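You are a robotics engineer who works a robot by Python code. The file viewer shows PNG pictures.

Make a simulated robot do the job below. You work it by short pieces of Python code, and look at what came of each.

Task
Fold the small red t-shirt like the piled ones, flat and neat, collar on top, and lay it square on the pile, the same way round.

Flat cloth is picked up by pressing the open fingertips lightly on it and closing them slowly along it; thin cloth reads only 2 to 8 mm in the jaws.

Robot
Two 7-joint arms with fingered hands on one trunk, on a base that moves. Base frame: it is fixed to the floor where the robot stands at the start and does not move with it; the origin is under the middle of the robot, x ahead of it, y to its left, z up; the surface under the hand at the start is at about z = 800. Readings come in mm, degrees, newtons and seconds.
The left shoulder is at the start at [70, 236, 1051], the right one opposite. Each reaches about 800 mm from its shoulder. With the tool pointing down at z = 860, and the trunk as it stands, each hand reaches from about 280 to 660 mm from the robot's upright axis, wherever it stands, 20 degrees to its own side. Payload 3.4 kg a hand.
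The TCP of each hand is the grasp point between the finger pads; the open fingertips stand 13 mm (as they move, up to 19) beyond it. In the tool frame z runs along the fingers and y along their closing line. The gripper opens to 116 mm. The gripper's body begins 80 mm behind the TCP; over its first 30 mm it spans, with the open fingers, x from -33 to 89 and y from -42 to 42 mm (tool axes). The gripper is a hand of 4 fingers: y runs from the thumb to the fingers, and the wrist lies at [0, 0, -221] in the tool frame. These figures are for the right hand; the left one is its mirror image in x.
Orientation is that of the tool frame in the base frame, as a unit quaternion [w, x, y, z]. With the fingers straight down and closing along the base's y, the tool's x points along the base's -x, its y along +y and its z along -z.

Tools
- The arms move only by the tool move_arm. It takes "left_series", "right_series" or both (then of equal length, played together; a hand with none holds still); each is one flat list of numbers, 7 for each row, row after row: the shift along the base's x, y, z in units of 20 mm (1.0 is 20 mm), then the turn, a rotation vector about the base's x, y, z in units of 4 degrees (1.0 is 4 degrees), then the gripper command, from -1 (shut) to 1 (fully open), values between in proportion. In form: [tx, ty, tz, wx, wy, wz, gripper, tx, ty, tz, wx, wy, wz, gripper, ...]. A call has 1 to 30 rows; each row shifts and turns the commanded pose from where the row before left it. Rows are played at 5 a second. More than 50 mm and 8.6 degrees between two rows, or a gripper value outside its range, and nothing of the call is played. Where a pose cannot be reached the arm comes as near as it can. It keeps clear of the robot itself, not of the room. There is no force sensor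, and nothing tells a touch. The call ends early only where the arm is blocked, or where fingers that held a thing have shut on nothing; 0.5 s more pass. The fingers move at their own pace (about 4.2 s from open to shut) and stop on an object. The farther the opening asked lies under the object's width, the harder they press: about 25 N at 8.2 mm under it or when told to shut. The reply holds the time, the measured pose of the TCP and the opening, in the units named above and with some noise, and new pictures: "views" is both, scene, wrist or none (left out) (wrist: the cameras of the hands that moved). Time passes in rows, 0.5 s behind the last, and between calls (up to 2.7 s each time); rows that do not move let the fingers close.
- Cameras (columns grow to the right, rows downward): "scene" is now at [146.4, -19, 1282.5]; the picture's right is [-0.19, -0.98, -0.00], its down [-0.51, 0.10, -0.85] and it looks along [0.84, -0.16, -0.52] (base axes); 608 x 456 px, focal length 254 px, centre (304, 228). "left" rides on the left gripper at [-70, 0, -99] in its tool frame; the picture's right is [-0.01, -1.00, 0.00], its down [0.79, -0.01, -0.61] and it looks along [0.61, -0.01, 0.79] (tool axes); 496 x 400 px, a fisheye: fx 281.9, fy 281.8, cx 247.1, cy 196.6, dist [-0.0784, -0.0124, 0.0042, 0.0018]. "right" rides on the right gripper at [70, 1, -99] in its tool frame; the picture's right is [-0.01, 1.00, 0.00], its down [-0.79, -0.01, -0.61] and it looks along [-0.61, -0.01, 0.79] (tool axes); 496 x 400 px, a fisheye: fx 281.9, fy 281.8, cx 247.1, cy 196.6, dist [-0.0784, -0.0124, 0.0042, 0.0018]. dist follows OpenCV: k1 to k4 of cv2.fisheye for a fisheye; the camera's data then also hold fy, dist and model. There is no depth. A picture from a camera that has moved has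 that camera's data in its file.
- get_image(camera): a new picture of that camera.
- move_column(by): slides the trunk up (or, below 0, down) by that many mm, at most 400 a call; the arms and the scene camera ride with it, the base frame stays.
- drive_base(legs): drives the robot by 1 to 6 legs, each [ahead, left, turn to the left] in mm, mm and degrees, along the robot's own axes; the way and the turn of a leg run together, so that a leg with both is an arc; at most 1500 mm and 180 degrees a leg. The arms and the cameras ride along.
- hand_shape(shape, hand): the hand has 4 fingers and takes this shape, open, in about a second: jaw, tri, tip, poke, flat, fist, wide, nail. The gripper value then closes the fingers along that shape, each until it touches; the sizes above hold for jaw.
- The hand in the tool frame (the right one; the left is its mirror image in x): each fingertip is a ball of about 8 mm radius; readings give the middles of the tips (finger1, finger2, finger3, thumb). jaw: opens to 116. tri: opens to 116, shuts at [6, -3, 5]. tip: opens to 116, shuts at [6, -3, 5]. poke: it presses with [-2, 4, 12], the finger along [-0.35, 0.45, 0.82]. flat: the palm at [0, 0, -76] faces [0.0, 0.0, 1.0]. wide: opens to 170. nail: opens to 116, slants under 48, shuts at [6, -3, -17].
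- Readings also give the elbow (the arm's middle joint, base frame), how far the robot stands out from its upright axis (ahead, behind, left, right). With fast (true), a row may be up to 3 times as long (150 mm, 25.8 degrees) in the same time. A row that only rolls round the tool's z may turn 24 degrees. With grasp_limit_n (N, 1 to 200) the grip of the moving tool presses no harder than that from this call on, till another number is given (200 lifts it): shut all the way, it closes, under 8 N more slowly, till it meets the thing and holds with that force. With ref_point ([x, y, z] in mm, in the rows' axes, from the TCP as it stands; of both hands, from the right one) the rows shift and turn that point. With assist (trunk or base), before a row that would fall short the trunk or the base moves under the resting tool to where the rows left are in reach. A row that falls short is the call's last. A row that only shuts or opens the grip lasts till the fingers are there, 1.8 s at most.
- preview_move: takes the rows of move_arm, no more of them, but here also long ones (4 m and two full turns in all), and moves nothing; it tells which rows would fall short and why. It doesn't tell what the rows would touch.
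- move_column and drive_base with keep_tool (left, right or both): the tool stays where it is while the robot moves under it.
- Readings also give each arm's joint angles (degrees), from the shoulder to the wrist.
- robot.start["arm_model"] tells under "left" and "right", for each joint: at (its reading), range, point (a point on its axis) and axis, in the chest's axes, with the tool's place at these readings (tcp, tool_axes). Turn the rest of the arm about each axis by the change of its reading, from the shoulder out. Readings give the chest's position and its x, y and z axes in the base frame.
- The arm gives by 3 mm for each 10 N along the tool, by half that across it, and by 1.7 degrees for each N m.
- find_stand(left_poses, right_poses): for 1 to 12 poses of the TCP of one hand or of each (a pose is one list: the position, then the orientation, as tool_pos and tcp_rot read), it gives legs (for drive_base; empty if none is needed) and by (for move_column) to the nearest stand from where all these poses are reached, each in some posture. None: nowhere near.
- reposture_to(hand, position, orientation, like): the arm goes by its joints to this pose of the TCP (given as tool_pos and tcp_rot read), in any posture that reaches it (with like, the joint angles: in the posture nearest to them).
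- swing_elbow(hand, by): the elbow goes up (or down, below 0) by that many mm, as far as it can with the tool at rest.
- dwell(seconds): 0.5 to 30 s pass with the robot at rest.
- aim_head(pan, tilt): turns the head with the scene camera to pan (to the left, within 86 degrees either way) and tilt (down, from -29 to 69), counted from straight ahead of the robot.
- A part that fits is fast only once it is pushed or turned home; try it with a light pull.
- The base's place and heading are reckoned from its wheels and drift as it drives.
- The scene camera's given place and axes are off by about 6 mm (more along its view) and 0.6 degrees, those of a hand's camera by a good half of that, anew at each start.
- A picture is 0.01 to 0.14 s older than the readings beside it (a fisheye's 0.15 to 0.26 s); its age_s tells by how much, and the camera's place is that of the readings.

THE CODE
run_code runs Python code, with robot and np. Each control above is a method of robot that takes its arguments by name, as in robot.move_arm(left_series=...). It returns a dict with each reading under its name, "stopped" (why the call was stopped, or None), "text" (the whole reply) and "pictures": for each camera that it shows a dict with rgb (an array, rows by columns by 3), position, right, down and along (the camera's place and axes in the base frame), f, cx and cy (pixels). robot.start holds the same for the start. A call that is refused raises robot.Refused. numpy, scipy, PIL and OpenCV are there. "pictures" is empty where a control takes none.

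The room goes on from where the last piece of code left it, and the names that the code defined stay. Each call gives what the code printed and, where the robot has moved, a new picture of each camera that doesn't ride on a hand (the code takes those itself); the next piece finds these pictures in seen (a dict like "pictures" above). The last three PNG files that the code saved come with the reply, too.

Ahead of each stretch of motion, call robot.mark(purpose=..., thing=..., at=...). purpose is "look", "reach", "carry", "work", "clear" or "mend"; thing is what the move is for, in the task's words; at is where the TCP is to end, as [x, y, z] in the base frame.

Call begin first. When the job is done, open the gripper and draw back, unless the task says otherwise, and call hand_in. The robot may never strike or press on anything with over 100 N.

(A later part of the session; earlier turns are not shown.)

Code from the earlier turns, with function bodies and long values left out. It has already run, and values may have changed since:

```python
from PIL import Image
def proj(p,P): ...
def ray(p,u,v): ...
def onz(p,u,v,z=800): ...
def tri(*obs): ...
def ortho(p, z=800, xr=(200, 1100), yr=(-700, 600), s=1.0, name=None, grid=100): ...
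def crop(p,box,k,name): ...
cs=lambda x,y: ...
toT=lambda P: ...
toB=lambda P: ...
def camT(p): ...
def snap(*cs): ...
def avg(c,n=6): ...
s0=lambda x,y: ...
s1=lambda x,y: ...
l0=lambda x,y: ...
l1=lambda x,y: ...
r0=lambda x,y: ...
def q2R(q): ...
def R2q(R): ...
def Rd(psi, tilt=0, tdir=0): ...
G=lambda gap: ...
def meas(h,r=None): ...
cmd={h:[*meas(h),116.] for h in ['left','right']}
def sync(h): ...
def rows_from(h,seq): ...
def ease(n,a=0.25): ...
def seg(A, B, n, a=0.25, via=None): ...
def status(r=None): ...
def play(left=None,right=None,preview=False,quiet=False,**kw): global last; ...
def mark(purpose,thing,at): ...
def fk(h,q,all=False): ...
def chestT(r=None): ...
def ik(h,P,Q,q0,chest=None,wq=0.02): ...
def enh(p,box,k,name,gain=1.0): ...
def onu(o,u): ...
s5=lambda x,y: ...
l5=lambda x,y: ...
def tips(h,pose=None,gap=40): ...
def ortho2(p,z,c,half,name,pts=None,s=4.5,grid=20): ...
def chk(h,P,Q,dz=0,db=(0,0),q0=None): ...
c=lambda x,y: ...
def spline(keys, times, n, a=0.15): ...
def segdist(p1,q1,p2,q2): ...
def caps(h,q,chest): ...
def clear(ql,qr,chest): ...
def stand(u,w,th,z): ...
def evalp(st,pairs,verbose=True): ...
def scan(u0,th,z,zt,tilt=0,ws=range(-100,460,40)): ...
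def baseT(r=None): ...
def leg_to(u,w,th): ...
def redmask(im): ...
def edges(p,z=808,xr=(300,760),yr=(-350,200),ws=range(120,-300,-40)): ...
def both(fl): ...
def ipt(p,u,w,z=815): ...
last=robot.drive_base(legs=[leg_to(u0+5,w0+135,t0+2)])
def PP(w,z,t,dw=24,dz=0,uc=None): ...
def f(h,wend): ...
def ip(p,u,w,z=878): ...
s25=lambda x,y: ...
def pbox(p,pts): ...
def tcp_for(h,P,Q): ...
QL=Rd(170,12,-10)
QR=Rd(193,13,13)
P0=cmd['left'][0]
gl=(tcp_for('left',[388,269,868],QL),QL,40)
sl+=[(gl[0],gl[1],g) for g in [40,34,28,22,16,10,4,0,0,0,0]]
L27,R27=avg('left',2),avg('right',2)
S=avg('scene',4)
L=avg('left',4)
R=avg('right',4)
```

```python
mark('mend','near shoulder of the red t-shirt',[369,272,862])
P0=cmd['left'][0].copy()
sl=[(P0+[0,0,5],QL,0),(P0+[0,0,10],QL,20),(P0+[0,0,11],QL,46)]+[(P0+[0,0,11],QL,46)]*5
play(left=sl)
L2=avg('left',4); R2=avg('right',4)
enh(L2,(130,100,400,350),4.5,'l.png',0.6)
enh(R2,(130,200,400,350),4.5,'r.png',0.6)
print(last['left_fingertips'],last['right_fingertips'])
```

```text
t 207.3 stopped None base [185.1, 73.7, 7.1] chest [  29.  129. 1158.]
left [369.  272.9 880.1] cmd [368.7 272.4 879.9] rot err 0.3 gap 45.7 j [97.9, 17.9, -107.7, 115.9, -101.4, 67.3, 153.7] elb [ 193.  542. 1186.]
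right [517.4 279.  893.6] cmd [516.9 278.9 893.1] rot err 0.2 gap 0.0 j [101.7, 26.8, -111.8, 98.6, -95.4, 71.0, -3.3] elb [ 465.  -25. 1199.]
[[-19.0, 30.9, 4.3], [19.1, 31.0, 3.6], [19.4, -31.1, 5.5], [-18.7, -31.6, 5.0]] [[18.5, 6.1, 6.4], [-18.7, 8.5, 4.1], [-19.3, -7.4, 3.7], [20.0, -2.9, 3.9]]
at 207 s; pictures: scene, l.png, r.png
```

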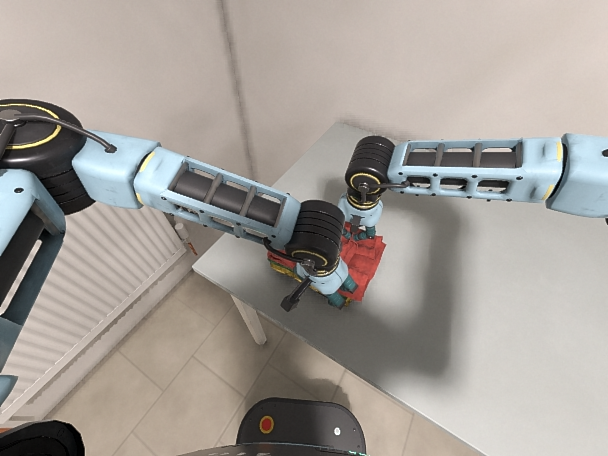

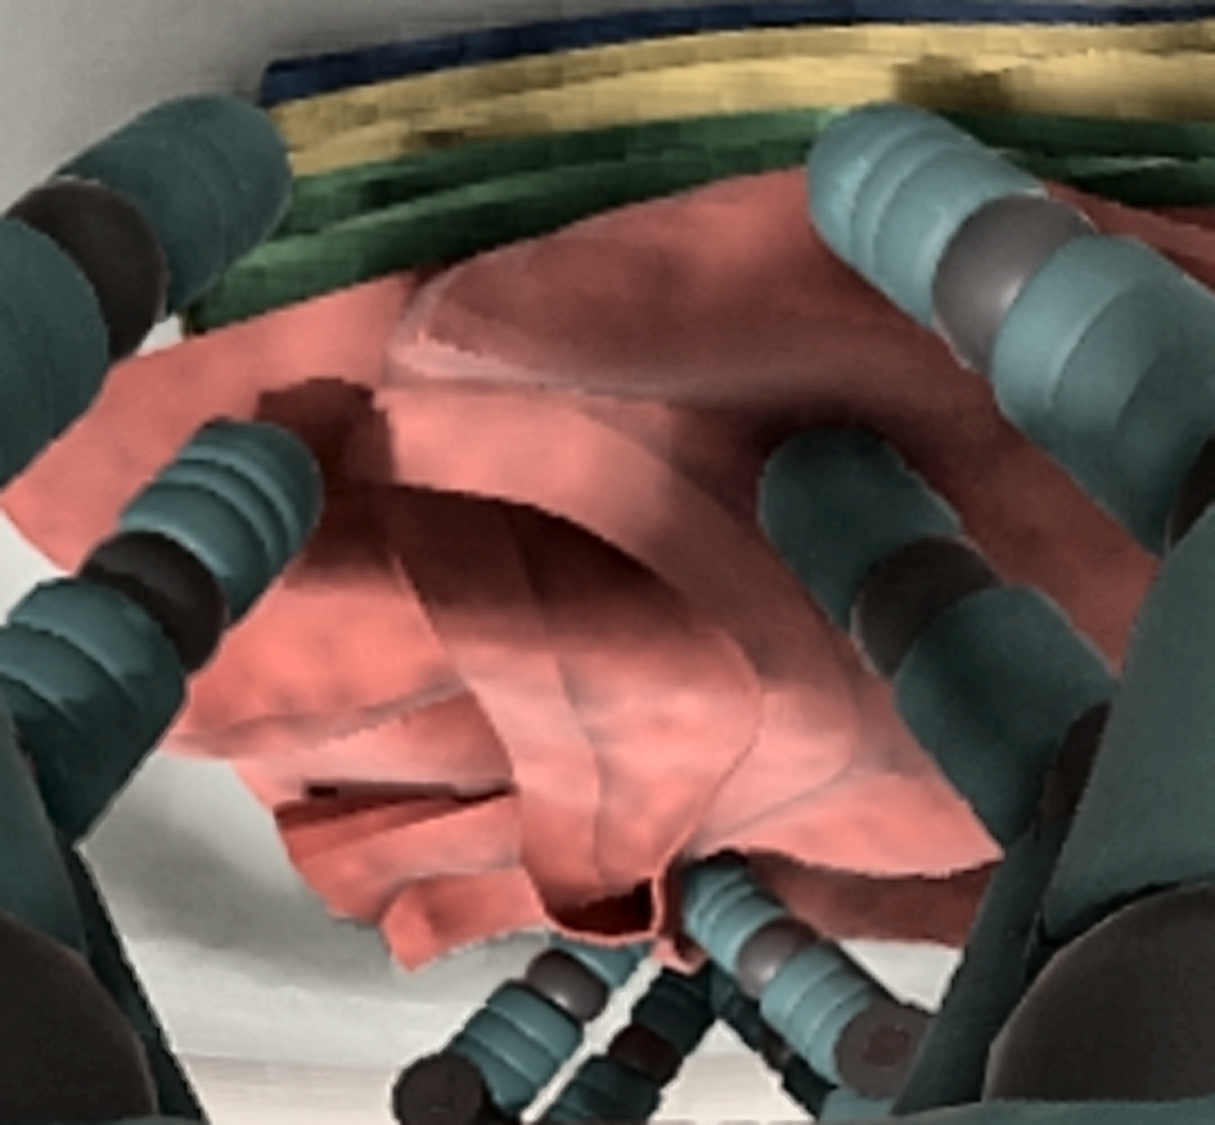

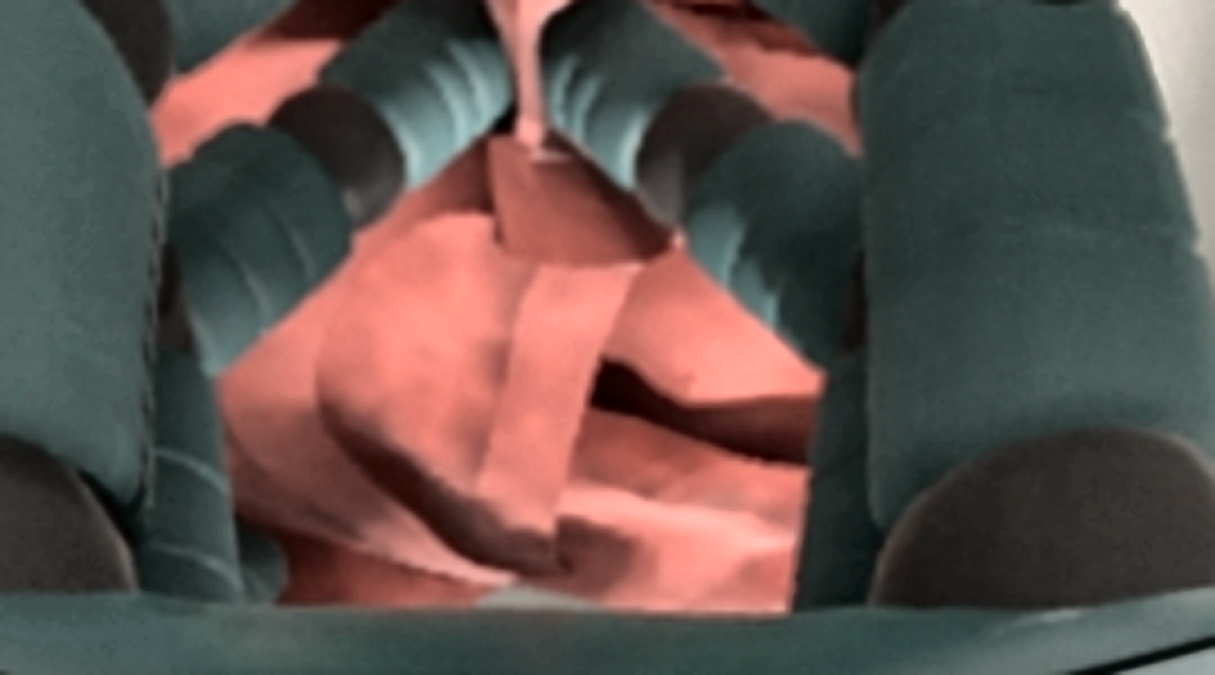

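```python
def lp(x,y): return (L2,130+x/4.5,100+y/4.5)
def rp(x,y): return (R2,130+x/4.5,200+y/4.5)
print('neck inner',tri(lp(385,485),rp(560,570)))
print('neck outer',tri(lp(378,388),rp(515,583)))
print('front collar low',tri(lp(762,705),rp(320,385)))
print('back rib at neck (inner)',tri(lp(512,505),rp(478,495)))
print('back rib at neck (outer)',tri(lp(385,490),rp(557,530)))
for z in (855,860,865,870,875):
    print(z,[np.round(onz(*lp(x,y),z),0)[:2] for x,y in [(378,388),(395,340),(450,275),(600,210),(800,170),(0,515),(110,372),(410,272),(185,335)]])
print(tips('left',gap=46))
print('tip proj',(proj(L2,tips('left',gap=46))-[130,100])*4.5)
```

```text
neck inner (array([397.5, 248.6, 868.7]), array([2.6, 2.6]))
neck outer (array([384.9, 252.2, 863.6]), array([0.9, 0.9]))
front collar low (array([441.8, 293.2, 879.5]), array([2.3, 2.3]))
back rib at neck (inner) (array([408.8, 263.8, 864.4]), array([1.1, 1.1]))
back rib at neck (outer) (array([402.9, 248.7, 864.6]), array([0.7, 0.7]))
855 [array([394., 250.]), array([386., 254.]), array([376., 263.]), array([369., 282.]), array([367., 304.]), array([411., 183.]), array([384., 216.]), array([375., 259.]), array([380., 228.])]
860 [array([388., 252.]), array([381., 256.]), array([372., 264.]), array([365., 282.]), array([363., 303.]), array([405., 188.]), array([380., 219.]), array([371., 260.]), array([375., 231.])]
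865 [array([383., 254.]), array([376., 257.]), array([367., 266.]), array([361., 282.]), array([359., 303.]), array([399., 193.]), array([375., 222.]), array([366., 261.]), array([371., 234.])]
870 [array([378., 255.]), array([371., 259.]), array([363., 267.]), array([357., 283.]), array([355., 302.]), array([393., 198.]), array([370., 226.]), array([362., 263.]), array([366., 237.])]
875 [array([373., 257.]), array([366., 261.]), array([359., 268.]), array([353., 283.]), array([351., 301.]), array([387., 203.]), array([365., 229.]), array([357., 264.]), array([362., 239.])]
[[356.77817456 305.98347518 871.09935575]
 [346.01198754 244.92539449 871.09935575]
 [393.38309351 299.52904034 879.        ]
 [382.61690649 238.47095966 879.        ]]
tip proj [[842.78930091 190.25792677]
 [190.59886951 186.19305005]
 [793.04615182 496.33410869]
 [237.12988374 492.64361473]]
at 207 s; pictures: none, as the robot has not moved
```

```python
QL2=Rd(175,12,-5)
PL=tcp_for('left',[386,283,863],QL2)
print(PL,tips('left',(PL,QL2),34))
mark('mend','near shoulder of the red t-shirt',PL)
sl=seg(cmd['left'],(PL,QL2,34),6,via=[PL+[0,0,16]])+[(PL,QL2,34)]
play(left=sl)
L3=avg('left',3)
enh(L3,(130,100,400,350),4.5,'l.png',0.6)
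print(last['left_fingertips'],last['right_fingertips'])
```

```text
[366.45031376 284.71037592 863.94041588] [[351.15072632 311.14441232 855.09935575]
 [346.79293919 261.33467741 855.09935575]
 [388.17889357 307.90486745 863.        ]
 [383.82110643 258.09513255 863.        ]]
t 208.6 stopped stopped in row 5 (left hand): the held thing left the tool; the commanded pose is now the measured one base [185.1, 73.7, 7.1] chest [  29.  129. 1158.]
left [366.5 284.1 868.7] cmd [366.5 284.7 863.9] rot err 1.3 gap 33.0 j [96.8, 19.3, -109.1, 116.5, -103.5, 66.9, 157.3] elb [ 190.  548. 1180.]
right [517.4 279.  893.7] cmd [516.9 278.9 893.1] rot err 0.2 gap 0.0 j [101.7, 26.8, -111.8, 98.6, -95.4, 71.0, -3.3] elb [ 465.  -25. 1199.]
[[-19.6, 23.9, 4.9], [19.1, 23.9, 3.5], [18.4, -22.8, 4.1], [-18.9, -24.1, 4.3]] [[18.5, 6.1, 6.4], [-18.7, 8.5, 4.1], [-19.3, -7.4, 3.7], [20.0, -2.9, 3.9]]
at 209 s; pictures: scene, l.png
```

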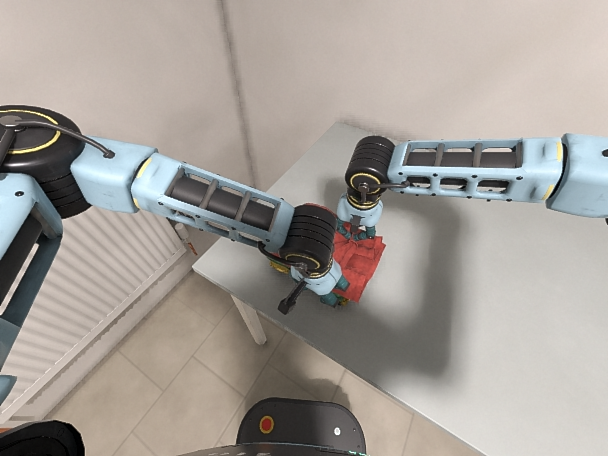

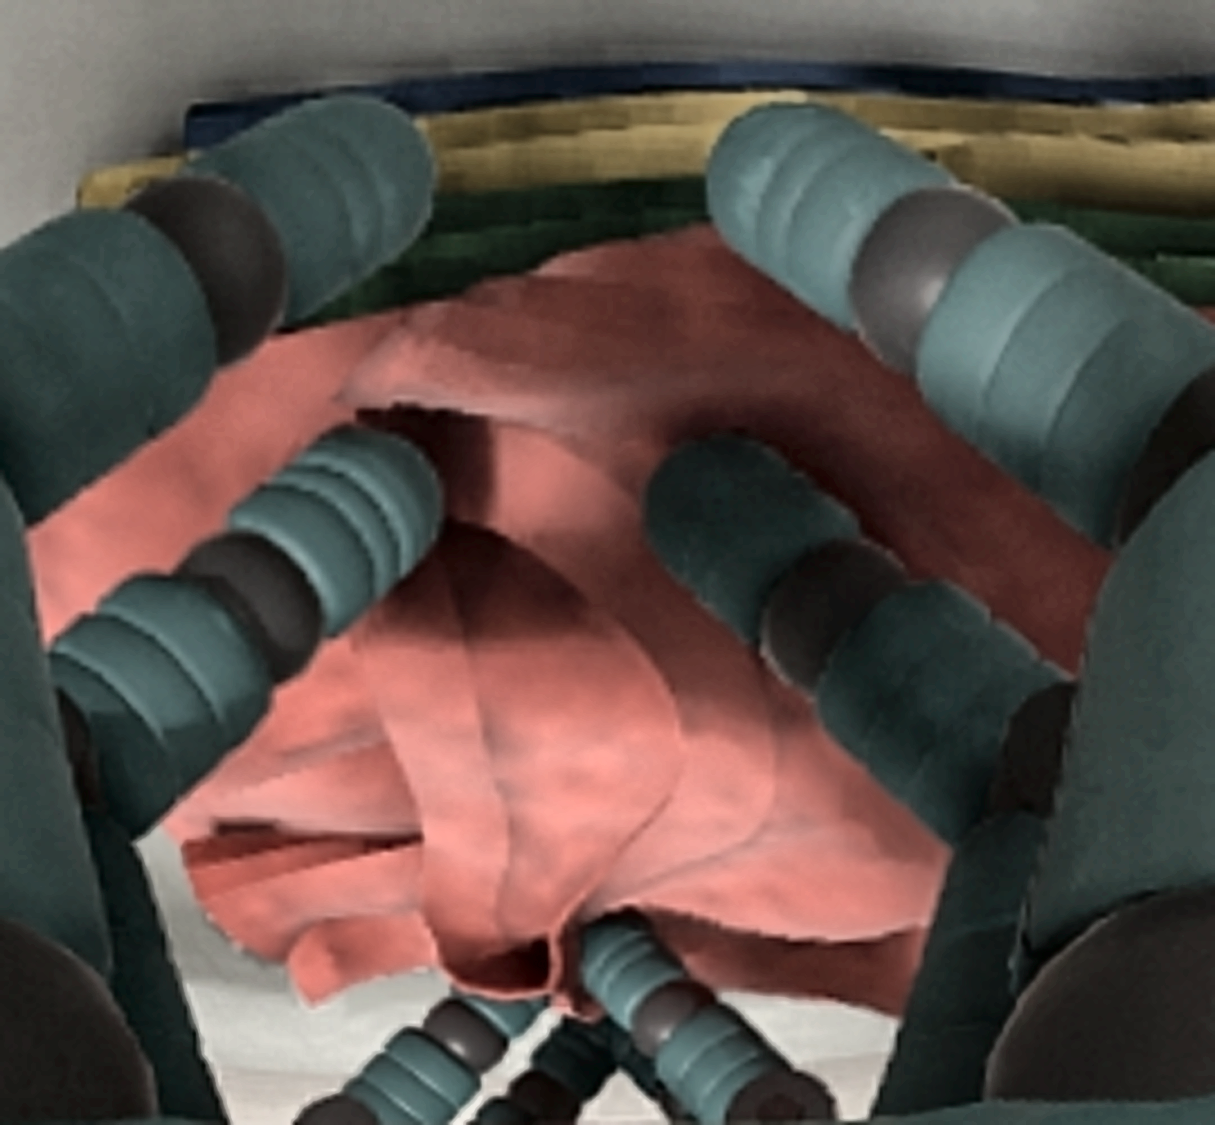

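```python
sync('left'); cmd['left'][2]=34
sl=seg(cmd['left'],(PL,QL2,34),2)+[(PL,QL2,34)]
play(left=sl)
L3=avg('left',3)
enh(L3,(130,100,400,350),4.5,'l.png',0.6)
print(last['left_fingertips'],last['right_fingertips'])
```

```text
t 209.5 stopped None base [185.1, 73.7, 7.1] chest [  29.  129. 1158.]
left [366.3 284.5 864.3] cmd [366.5 284.7 863.9] rot err 0.2 gap 33.8 j [96.3, 19.1, -109.5, 116.3, -104.4, 66.9, 158.7] elb [ 190.  547. 1178.]
right [517.3 278.9 893.6] cmd [516.9 278.9 893.1] rot err 0.2 gap 0.0 j [101.7, 26.8, -111.8, 98.5, -95.4, 71.0, -3.3] elb [ 465.  -25. 1199.]
[[-18.7, 24.0, 4.6], [19.1, 23.9, 3.5], [19.5, -26.4, 5.8], [-19.6, -25.2, 4.6]] [[18.5, 6.1, 6.4], [-18.7, 8.5, 4.1], [-19.3, -7.4, 3.7], [20.0, -2.9, 3.9]]
at 210 s; pictures: scene, l.png
```

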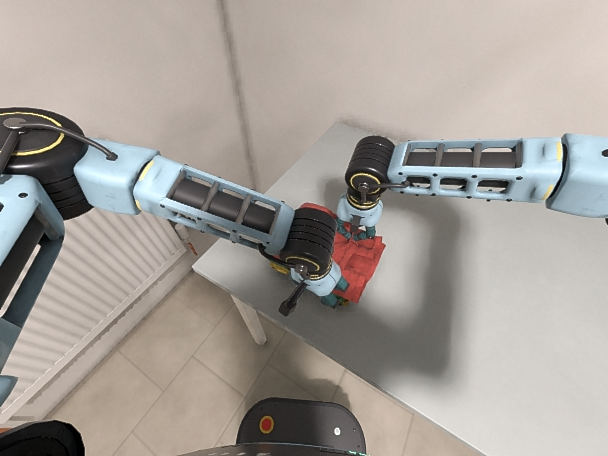

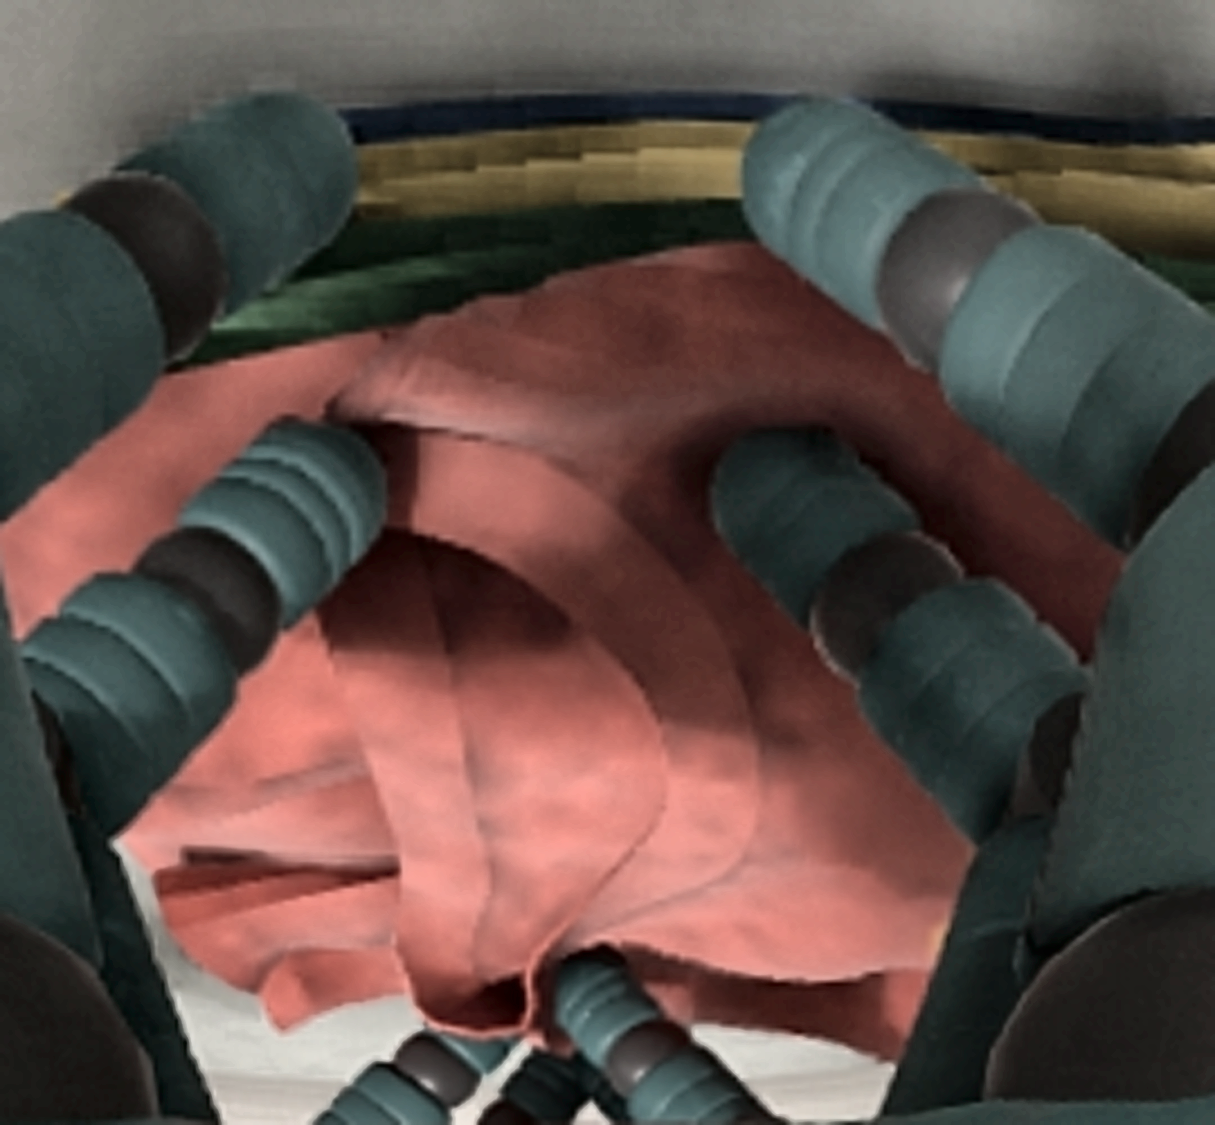

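```python
PL=PL+[0,1.5,-4]
sl=seg(cmd['left'],(PL,QL2,34),2)+[(PL,QL2,34)]
play(left=sl)
L4=avg('left',3)
enh(L4,(130,100,400,350),4.5,'l.png',0.6)
print(last['left_fingertips'],last['right_fingertips'])
```

```text
t 210.4 stopped None base [185.1, 73.7, 7.1] chest [  29.  129. 1158.]
left [366.3 285.8 860.3] cmd [366.5 286.2 859.9] rot err 0.3 gap 33.8 j [95.9, 19.2, -109.9, 116.2, -104.9, 66.5, 158.6] elb [ 190.  548. 1176.]
right [517.3 278.9 893.7] cmd [516.9 278.9 893.1] rot err 0.2 gap 0.0 j [101.7, 26.8, -111.8, 98.5, -95.4, 71.0, -3.3] elb [ 465.  -25. 1199.]
[[-18.7, 24.0, 4.6], [19.1, 26.0, 4.7], [19.4, -25.3, 3.8], [-19.6, -25.2, 4.6]] [[18.5, 6.1, 6.4], [-18.7, 8.5, 4.1], [-19.3, -7.4, 3.7], [20.0, -2.9, 3.9]]
at 211 s; pictures: scene, l.png
```

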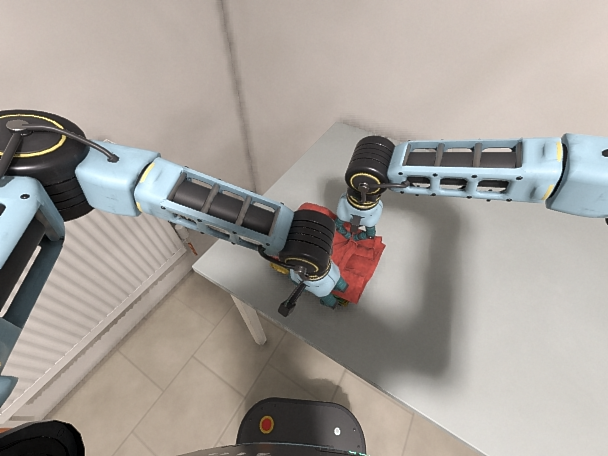

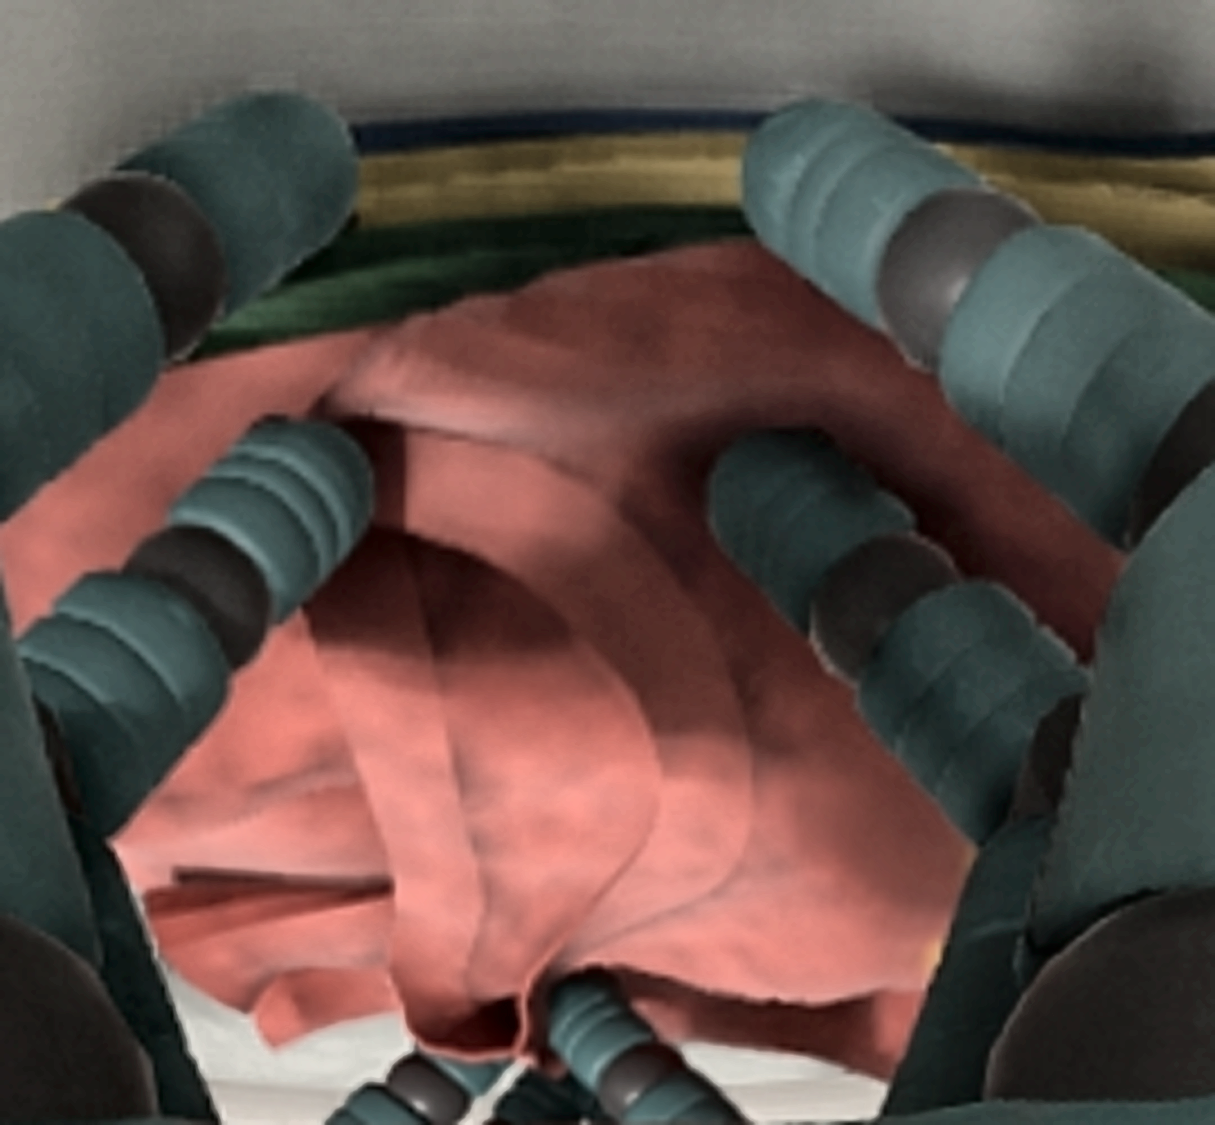

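```python
sl=[(PL,QL2,g) for g in (30,26,22,18,14,10,6,3,0,0,0)]
play(left=sl)
L5=avg('left',3); R5=avg('right',3)
enh(L5,(130,100,400,350),4.5,'l.png',0.6)
enh(R5,(130,200,400,350),4.5,'r.png',0.6)
print(last['left_fingertips'],last['right_fingertips'])
```

```text
t 215.8 stopped None base [185.1, 73.7, 7.1] chest [  29.  129. 1158.]
left [366.2 286.1 859.9] cmd [366.5 286.2 859.9] rot err 0.3 gap 0.0 j [95.9, 19.3, -109.9, 116.2, -105.0, 66.5, 158.6] elb [ 190.  548. 1176.]
right [517.4 279.  893.6] cmd [516.9 278.9 893.1] rot err 0.2 gap 0.0 j [101.7, 26.8, -111.8, 98.5, -95.4, 71.0, -3.3] elb [ 465.  -25. 1199.]
[[-19.8, 5.2, 5.3], [19.2, 3.9, 6.2], [19.8, -4.7, 6.0], [-18.6, -4.2, 5.0]] [[18.5, 6.1, 6.4], [-18.7, 8.5, 4.1], [-19.3, -7.4, 3.7], [20.0, -2.9, 3.9]]
at 217 s; pictures: scene, l.png, r.png
```

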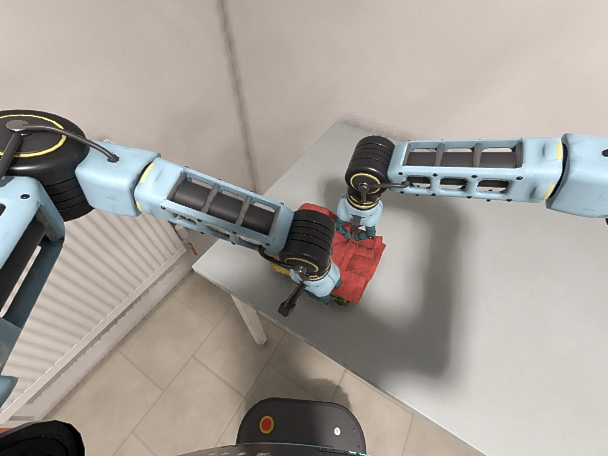

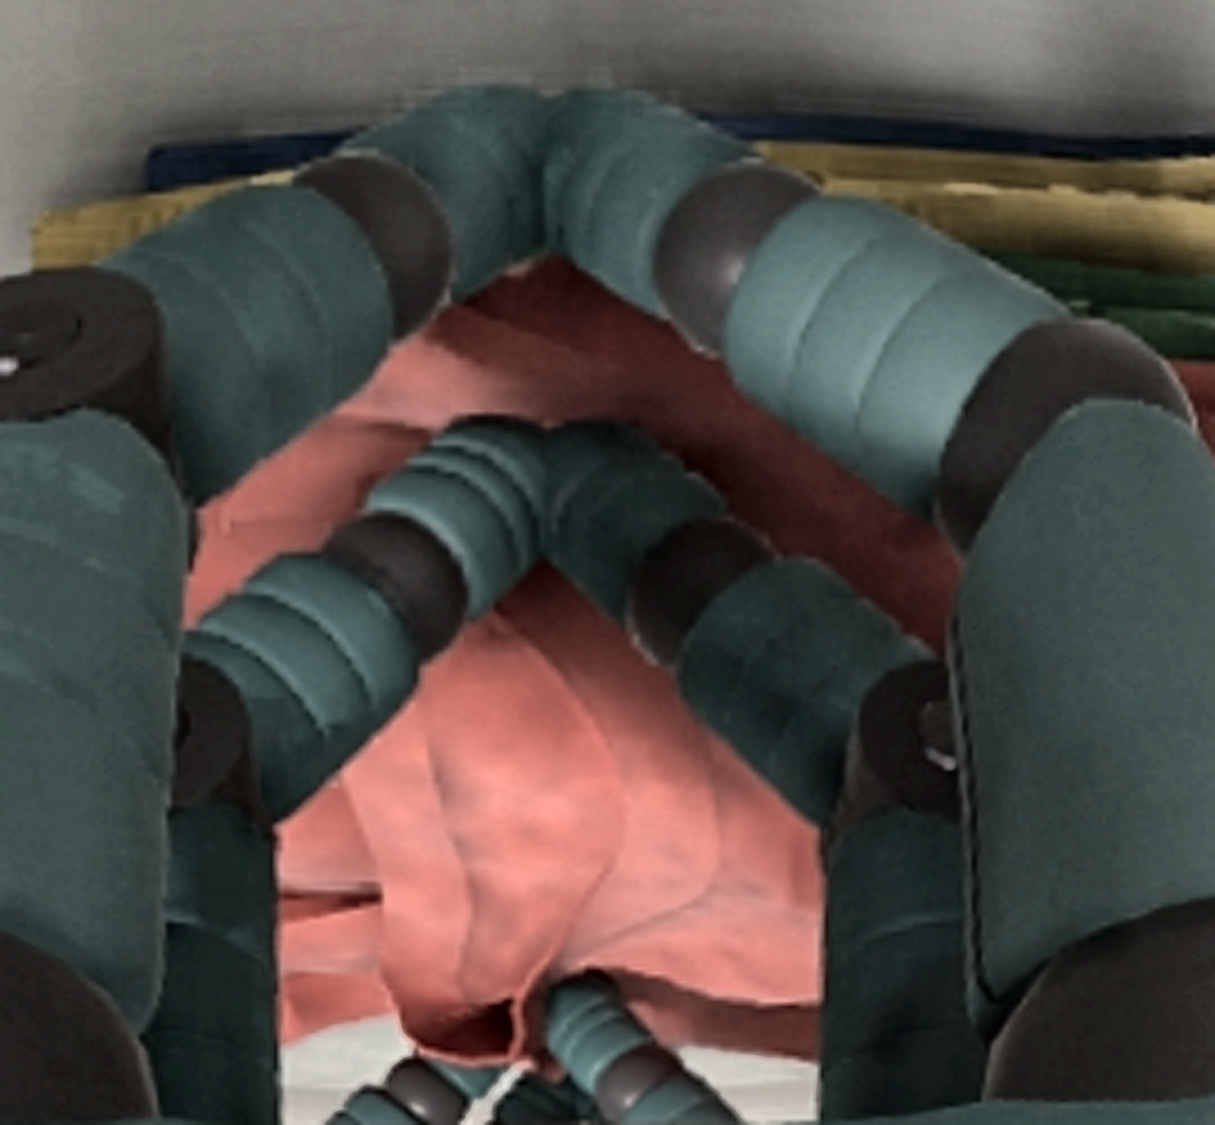

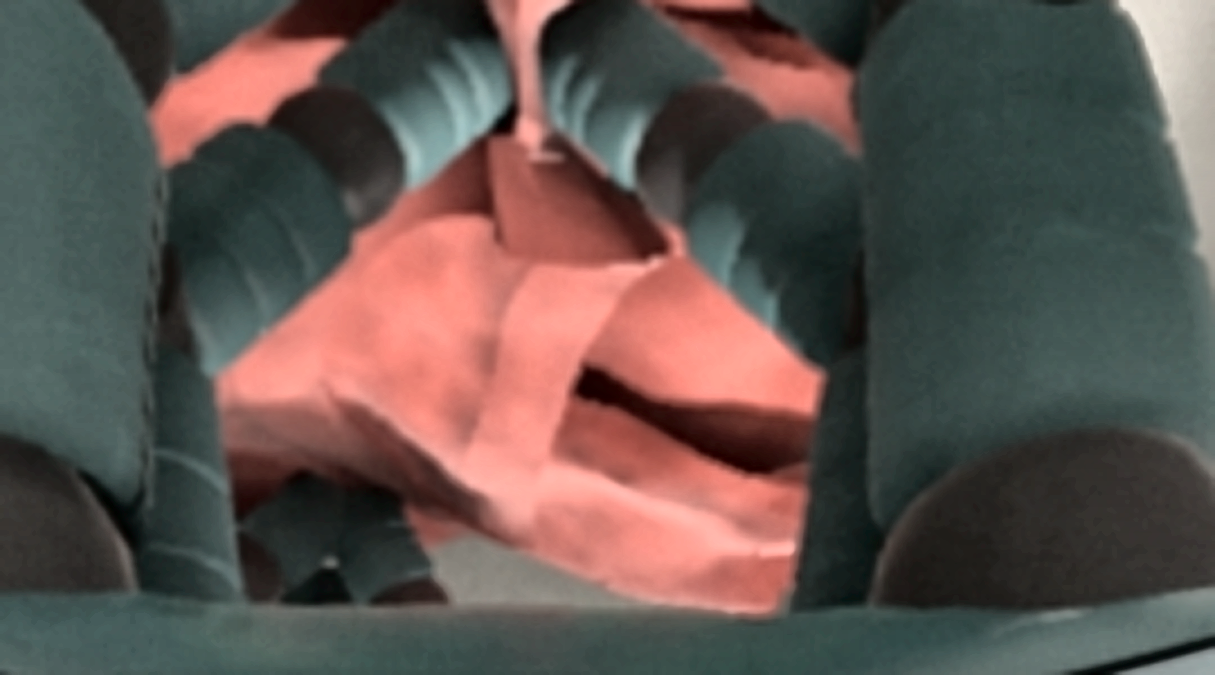

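```python
def match(pl,ptsL,pr,polyR):
    polyR=np.array(polyR,float); t=np.linspace(0,len(polyR)-1,200)
    xs=np.interp(t,np.arange(len(polyR)),polyR[:,0]); ys=np.interp(t,np.arange(len(polyR)),polyR[:,1])
    for x,y in ptsL:
        res=[tri(pl(x,y),pr(a,b)) for a,b in zip(xs,ys)]
        e=[r[1][0] for r in res]; i=int(np.argmin(e)); print((x,y),res[i],round(xs[i]),round(ys[i]))
match(lp,[(385,485),(470,492),(560,520),(640,570),(720,635),(762,705)],rp,[(570,570),(530,560),(470,525),(400,480),(340,430),(318,385),(330,335)])
enh(R2,(170,260,290,340),10,'r.png',0.6)
enh(R5,(170,260,290,340),10,'r2.png',0.6)
```

```text
(385, 485) (array([397.3, 251.1, 868.1]), array([0., 0.])) 531 560
(470, 492) (array([401.9, 260.8, 866.9]), array([0.1, 0.1])) 481 532
(560, 520) (array([408.9, 271. , 867.3]), array([0.1, 0.1])) 428 498
(640, 570) (array([418.4, 280.4, 869.8]), array([0., 0.])) 377 461
(720, 635) (array([432.8, 290.2, 872.4]), array([0., 0.])) 324 397
(762, 705) (array([441.8, 293.3, 879.5]), array([2.1, 2.1])) 318 385
at 217 s; pictures: r.png, r2.png
```

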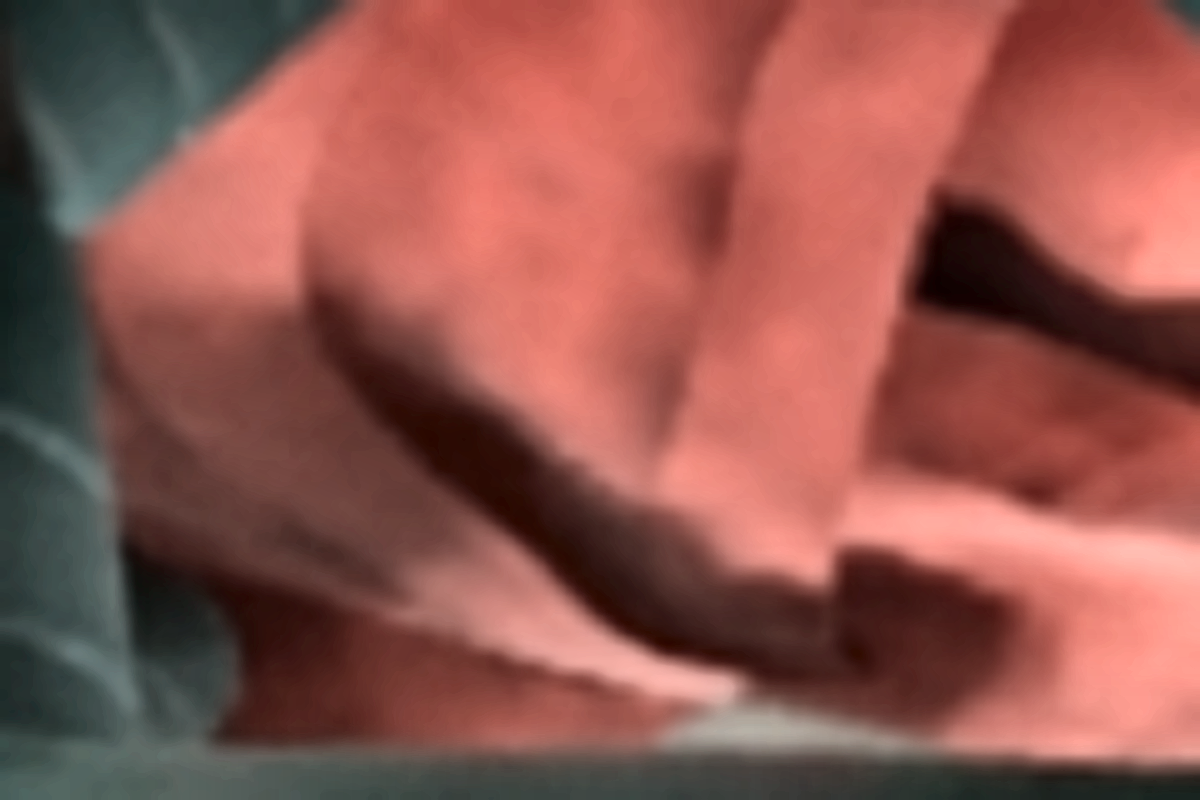

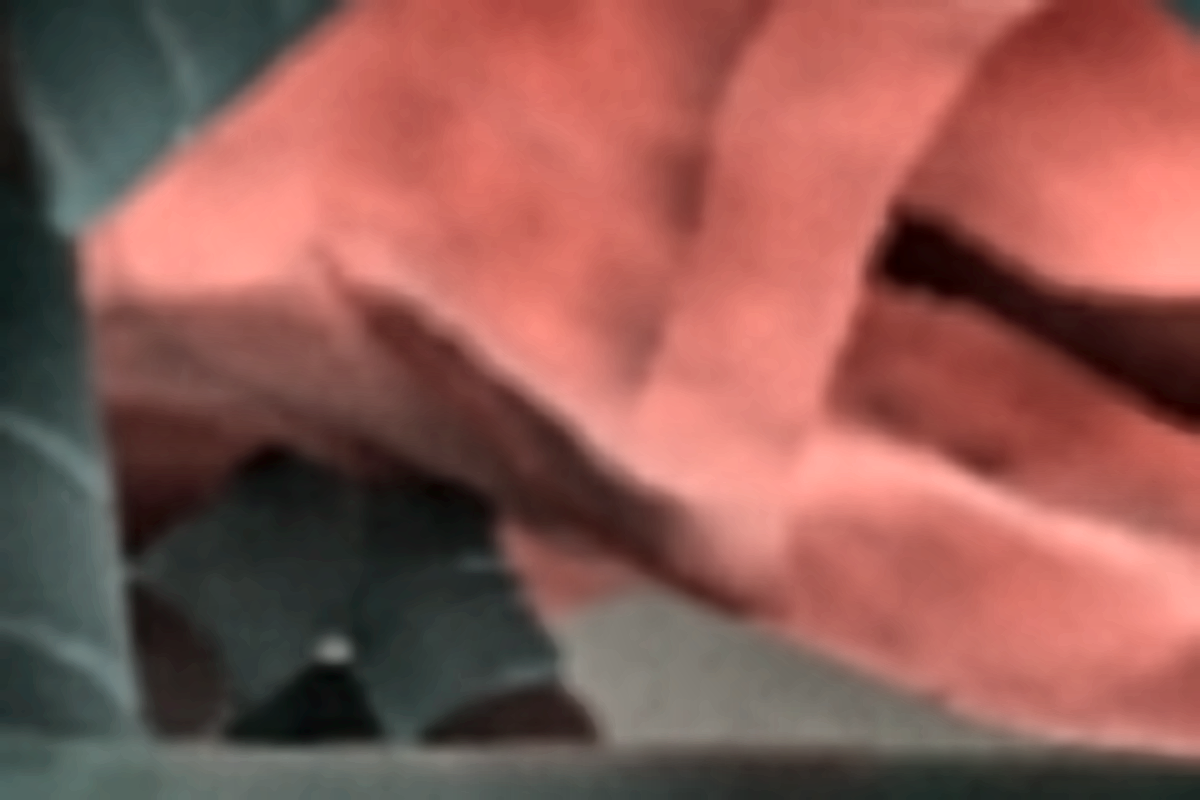

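```python
PR0=cmd['right'][0].copy()
PR1=PR0+[9,-34,6]
mark('mend','top half of the red t-shirt, drawn level with its hem',PR1)
PLa=np.array([350,275,905.]); 
sl=seg(cmd['left'],(PLa,QL2,70),6,via=[PL+[0,0,30]]); sl=[(p,q,g) for (p,q,_),g in zip(sl,(0,0,30,70,70,70))]+[(PLa,QL2,70)]*8
sr=[tuple(cmd['right'])]*3+seg(cmd['right'],(PR1,QR,0),10,via=[PR0+[2,-8,12]])+[(PR1,QR,0)]
print(robot.preview_move(left_series=rows_from('left',sl),right_series=rows_from('right',sr))['text'][:300])
play(left=sl,right=sr)
L6=avg('left',4); R6=avg('right',4)
enh(L6,(100,70,440,350),3.6,'l.png',0.6)
enh(R6,(10,60,420,350),3,'r.png',0.6)
print(last['left_fingertips'],last['right_fingertips'])
```

```text
every row is in reach
left fingertips at the last pose, as now bent (base frame): [[519.0, 105.0, 895.0], [553.0, 90.0, 903.0], [557.0, 98.0, 903.0], [523.0, 113.0, 896.0]]
right fingertips at the last pose, as now bent (base frame): [[711.0, 6.0, 898.0], [674.0, 8.0, 892.0], [676.0, 24.0, 892.0], [
t 219.8 stopped None base [185.1, 73.7, 7.1] chest [  29.  129. 1158.]
left [350.9 274.9 905.2] cmd [350. 275. 905.] rot err 0.3 gap 69.4 j [100.0, 20.2, -104.7, 121.0, -99.4, 71.2, 160.6] elb [ 185.  550. 1197.]
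right [526.4 245.4 899.7] cmd [525.9 244.9 899.1] rot err 0.2 gap 0.0 j [103.3, 33.8, -112.5, 103.9, -96.1, 71.2, -5.1] elb [ 466.  -60. 1203.]
[[-18.5, 43.1, 3.1], [18.8, 43.4, 5.0], [18.8, -42.9, 5.1], [-19.4, -43.7, 4.5]] [[18.5, 6.1, 6.4], [-18.7, 8.5, 4.1], [-19.3, -7.4, 3.7], [20.0, -2.9, 3.9]]
at 221 s; pictures: scene, l.png, r.png
```

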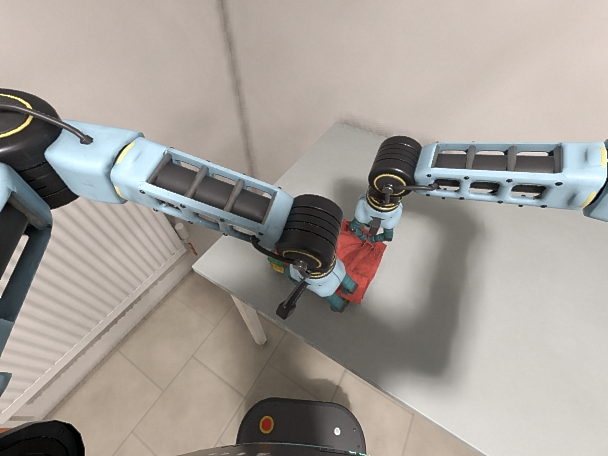

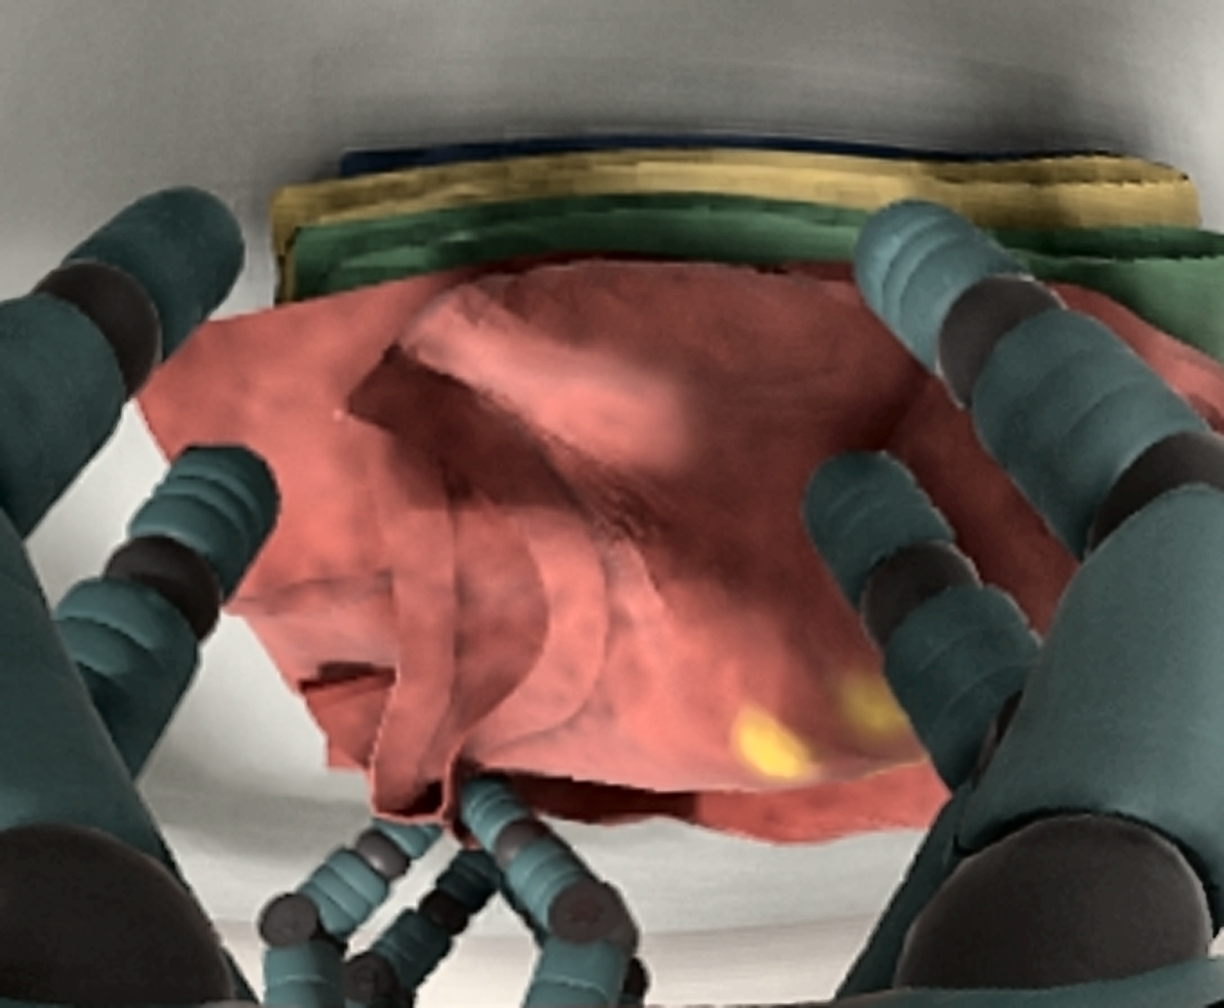

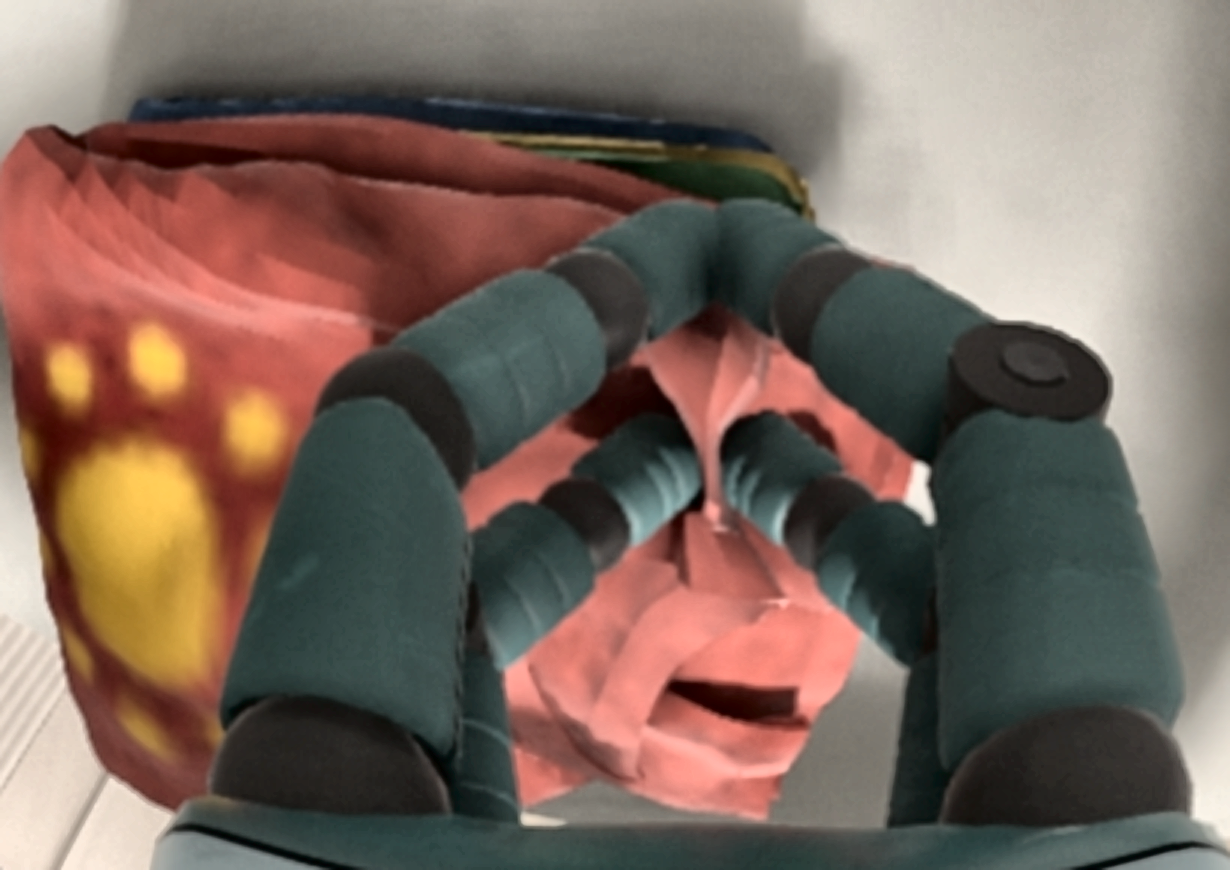

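```python
def lp(x,y): return (L6,100+x/3.6,70+y/3.6)
def rp(x,y): return (R6,10+x/3,60+y/3)
print('near neck inner',tri(lp(348,410),rp(637,780)))
print('front collar low',tri(lp(550,610),rp(530,665)))
print('hem near corner',tri(lp(138,400),rp(768,818)))
print('hem flap edge',tri(lp(222,608),rp(808,728)))
print('hem cav',tri(lp(302,688),rp(797,690)))
for z in (850,860):
    print(z,[np.round(onz(*lp(x,y),z),0)[:2] for x,y in [(138,400),(205,323),(222,608),(302,688),(328,770),(298,228),(272,190),(342,152),(1060,285),(1224,370),(1190,175),(1224,235)]])
S6=avg('scene',4)
ortho(S6,z=860,xr=(320,600),yr=(140,480),s=3,name='s.png',grid=20)
ortho(L6,z=860,xr=(320,600),yr=(140,480),s=3,name='l.png',grid=20)
ortho(R6,z=860,xr=(320,600),yr=(140,480),s=3,name='r.png',grid=20)
```

```text
near neck inner (array([393.4, 237.4, 862.4]), array([1.1, 1.1]))
front collar low (array([442.7, 270.1, 876.2]), array([2.6, 2.6]))
hem near corner (array([385.4, 197.7, 863.8]), array([0.3, 0.3]))
hem flap edge (array([437.7, 202. , 876.8]), array([0.9, 0.9]))
hem cav (array([459. , 213.7, 886.2]), array([1.4, 1.4]))
850 [array([399., 189.]), array([380., 211.]), array([481., 181.]), array([527., 192.]), array([593., 183.]), array([360., 235.]), array([351., 232.]), array([345., 245.]), array([379., 378.]), array([404., 437.]), array([350., 403.]), array([364., 418.])]
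860 [array([389., 196.]), array([371., 216.]), array([465., 189.]), array([508., 198.]), array([569., 190.]), array([353., 238.]), array([345., 236.]), array([339., 248.]), array([371., 372.]), array([394., 426.]), array([344., 394.]), array([357., 409.])]
at 224 s; pictures: s.png, l.png, r.png
```

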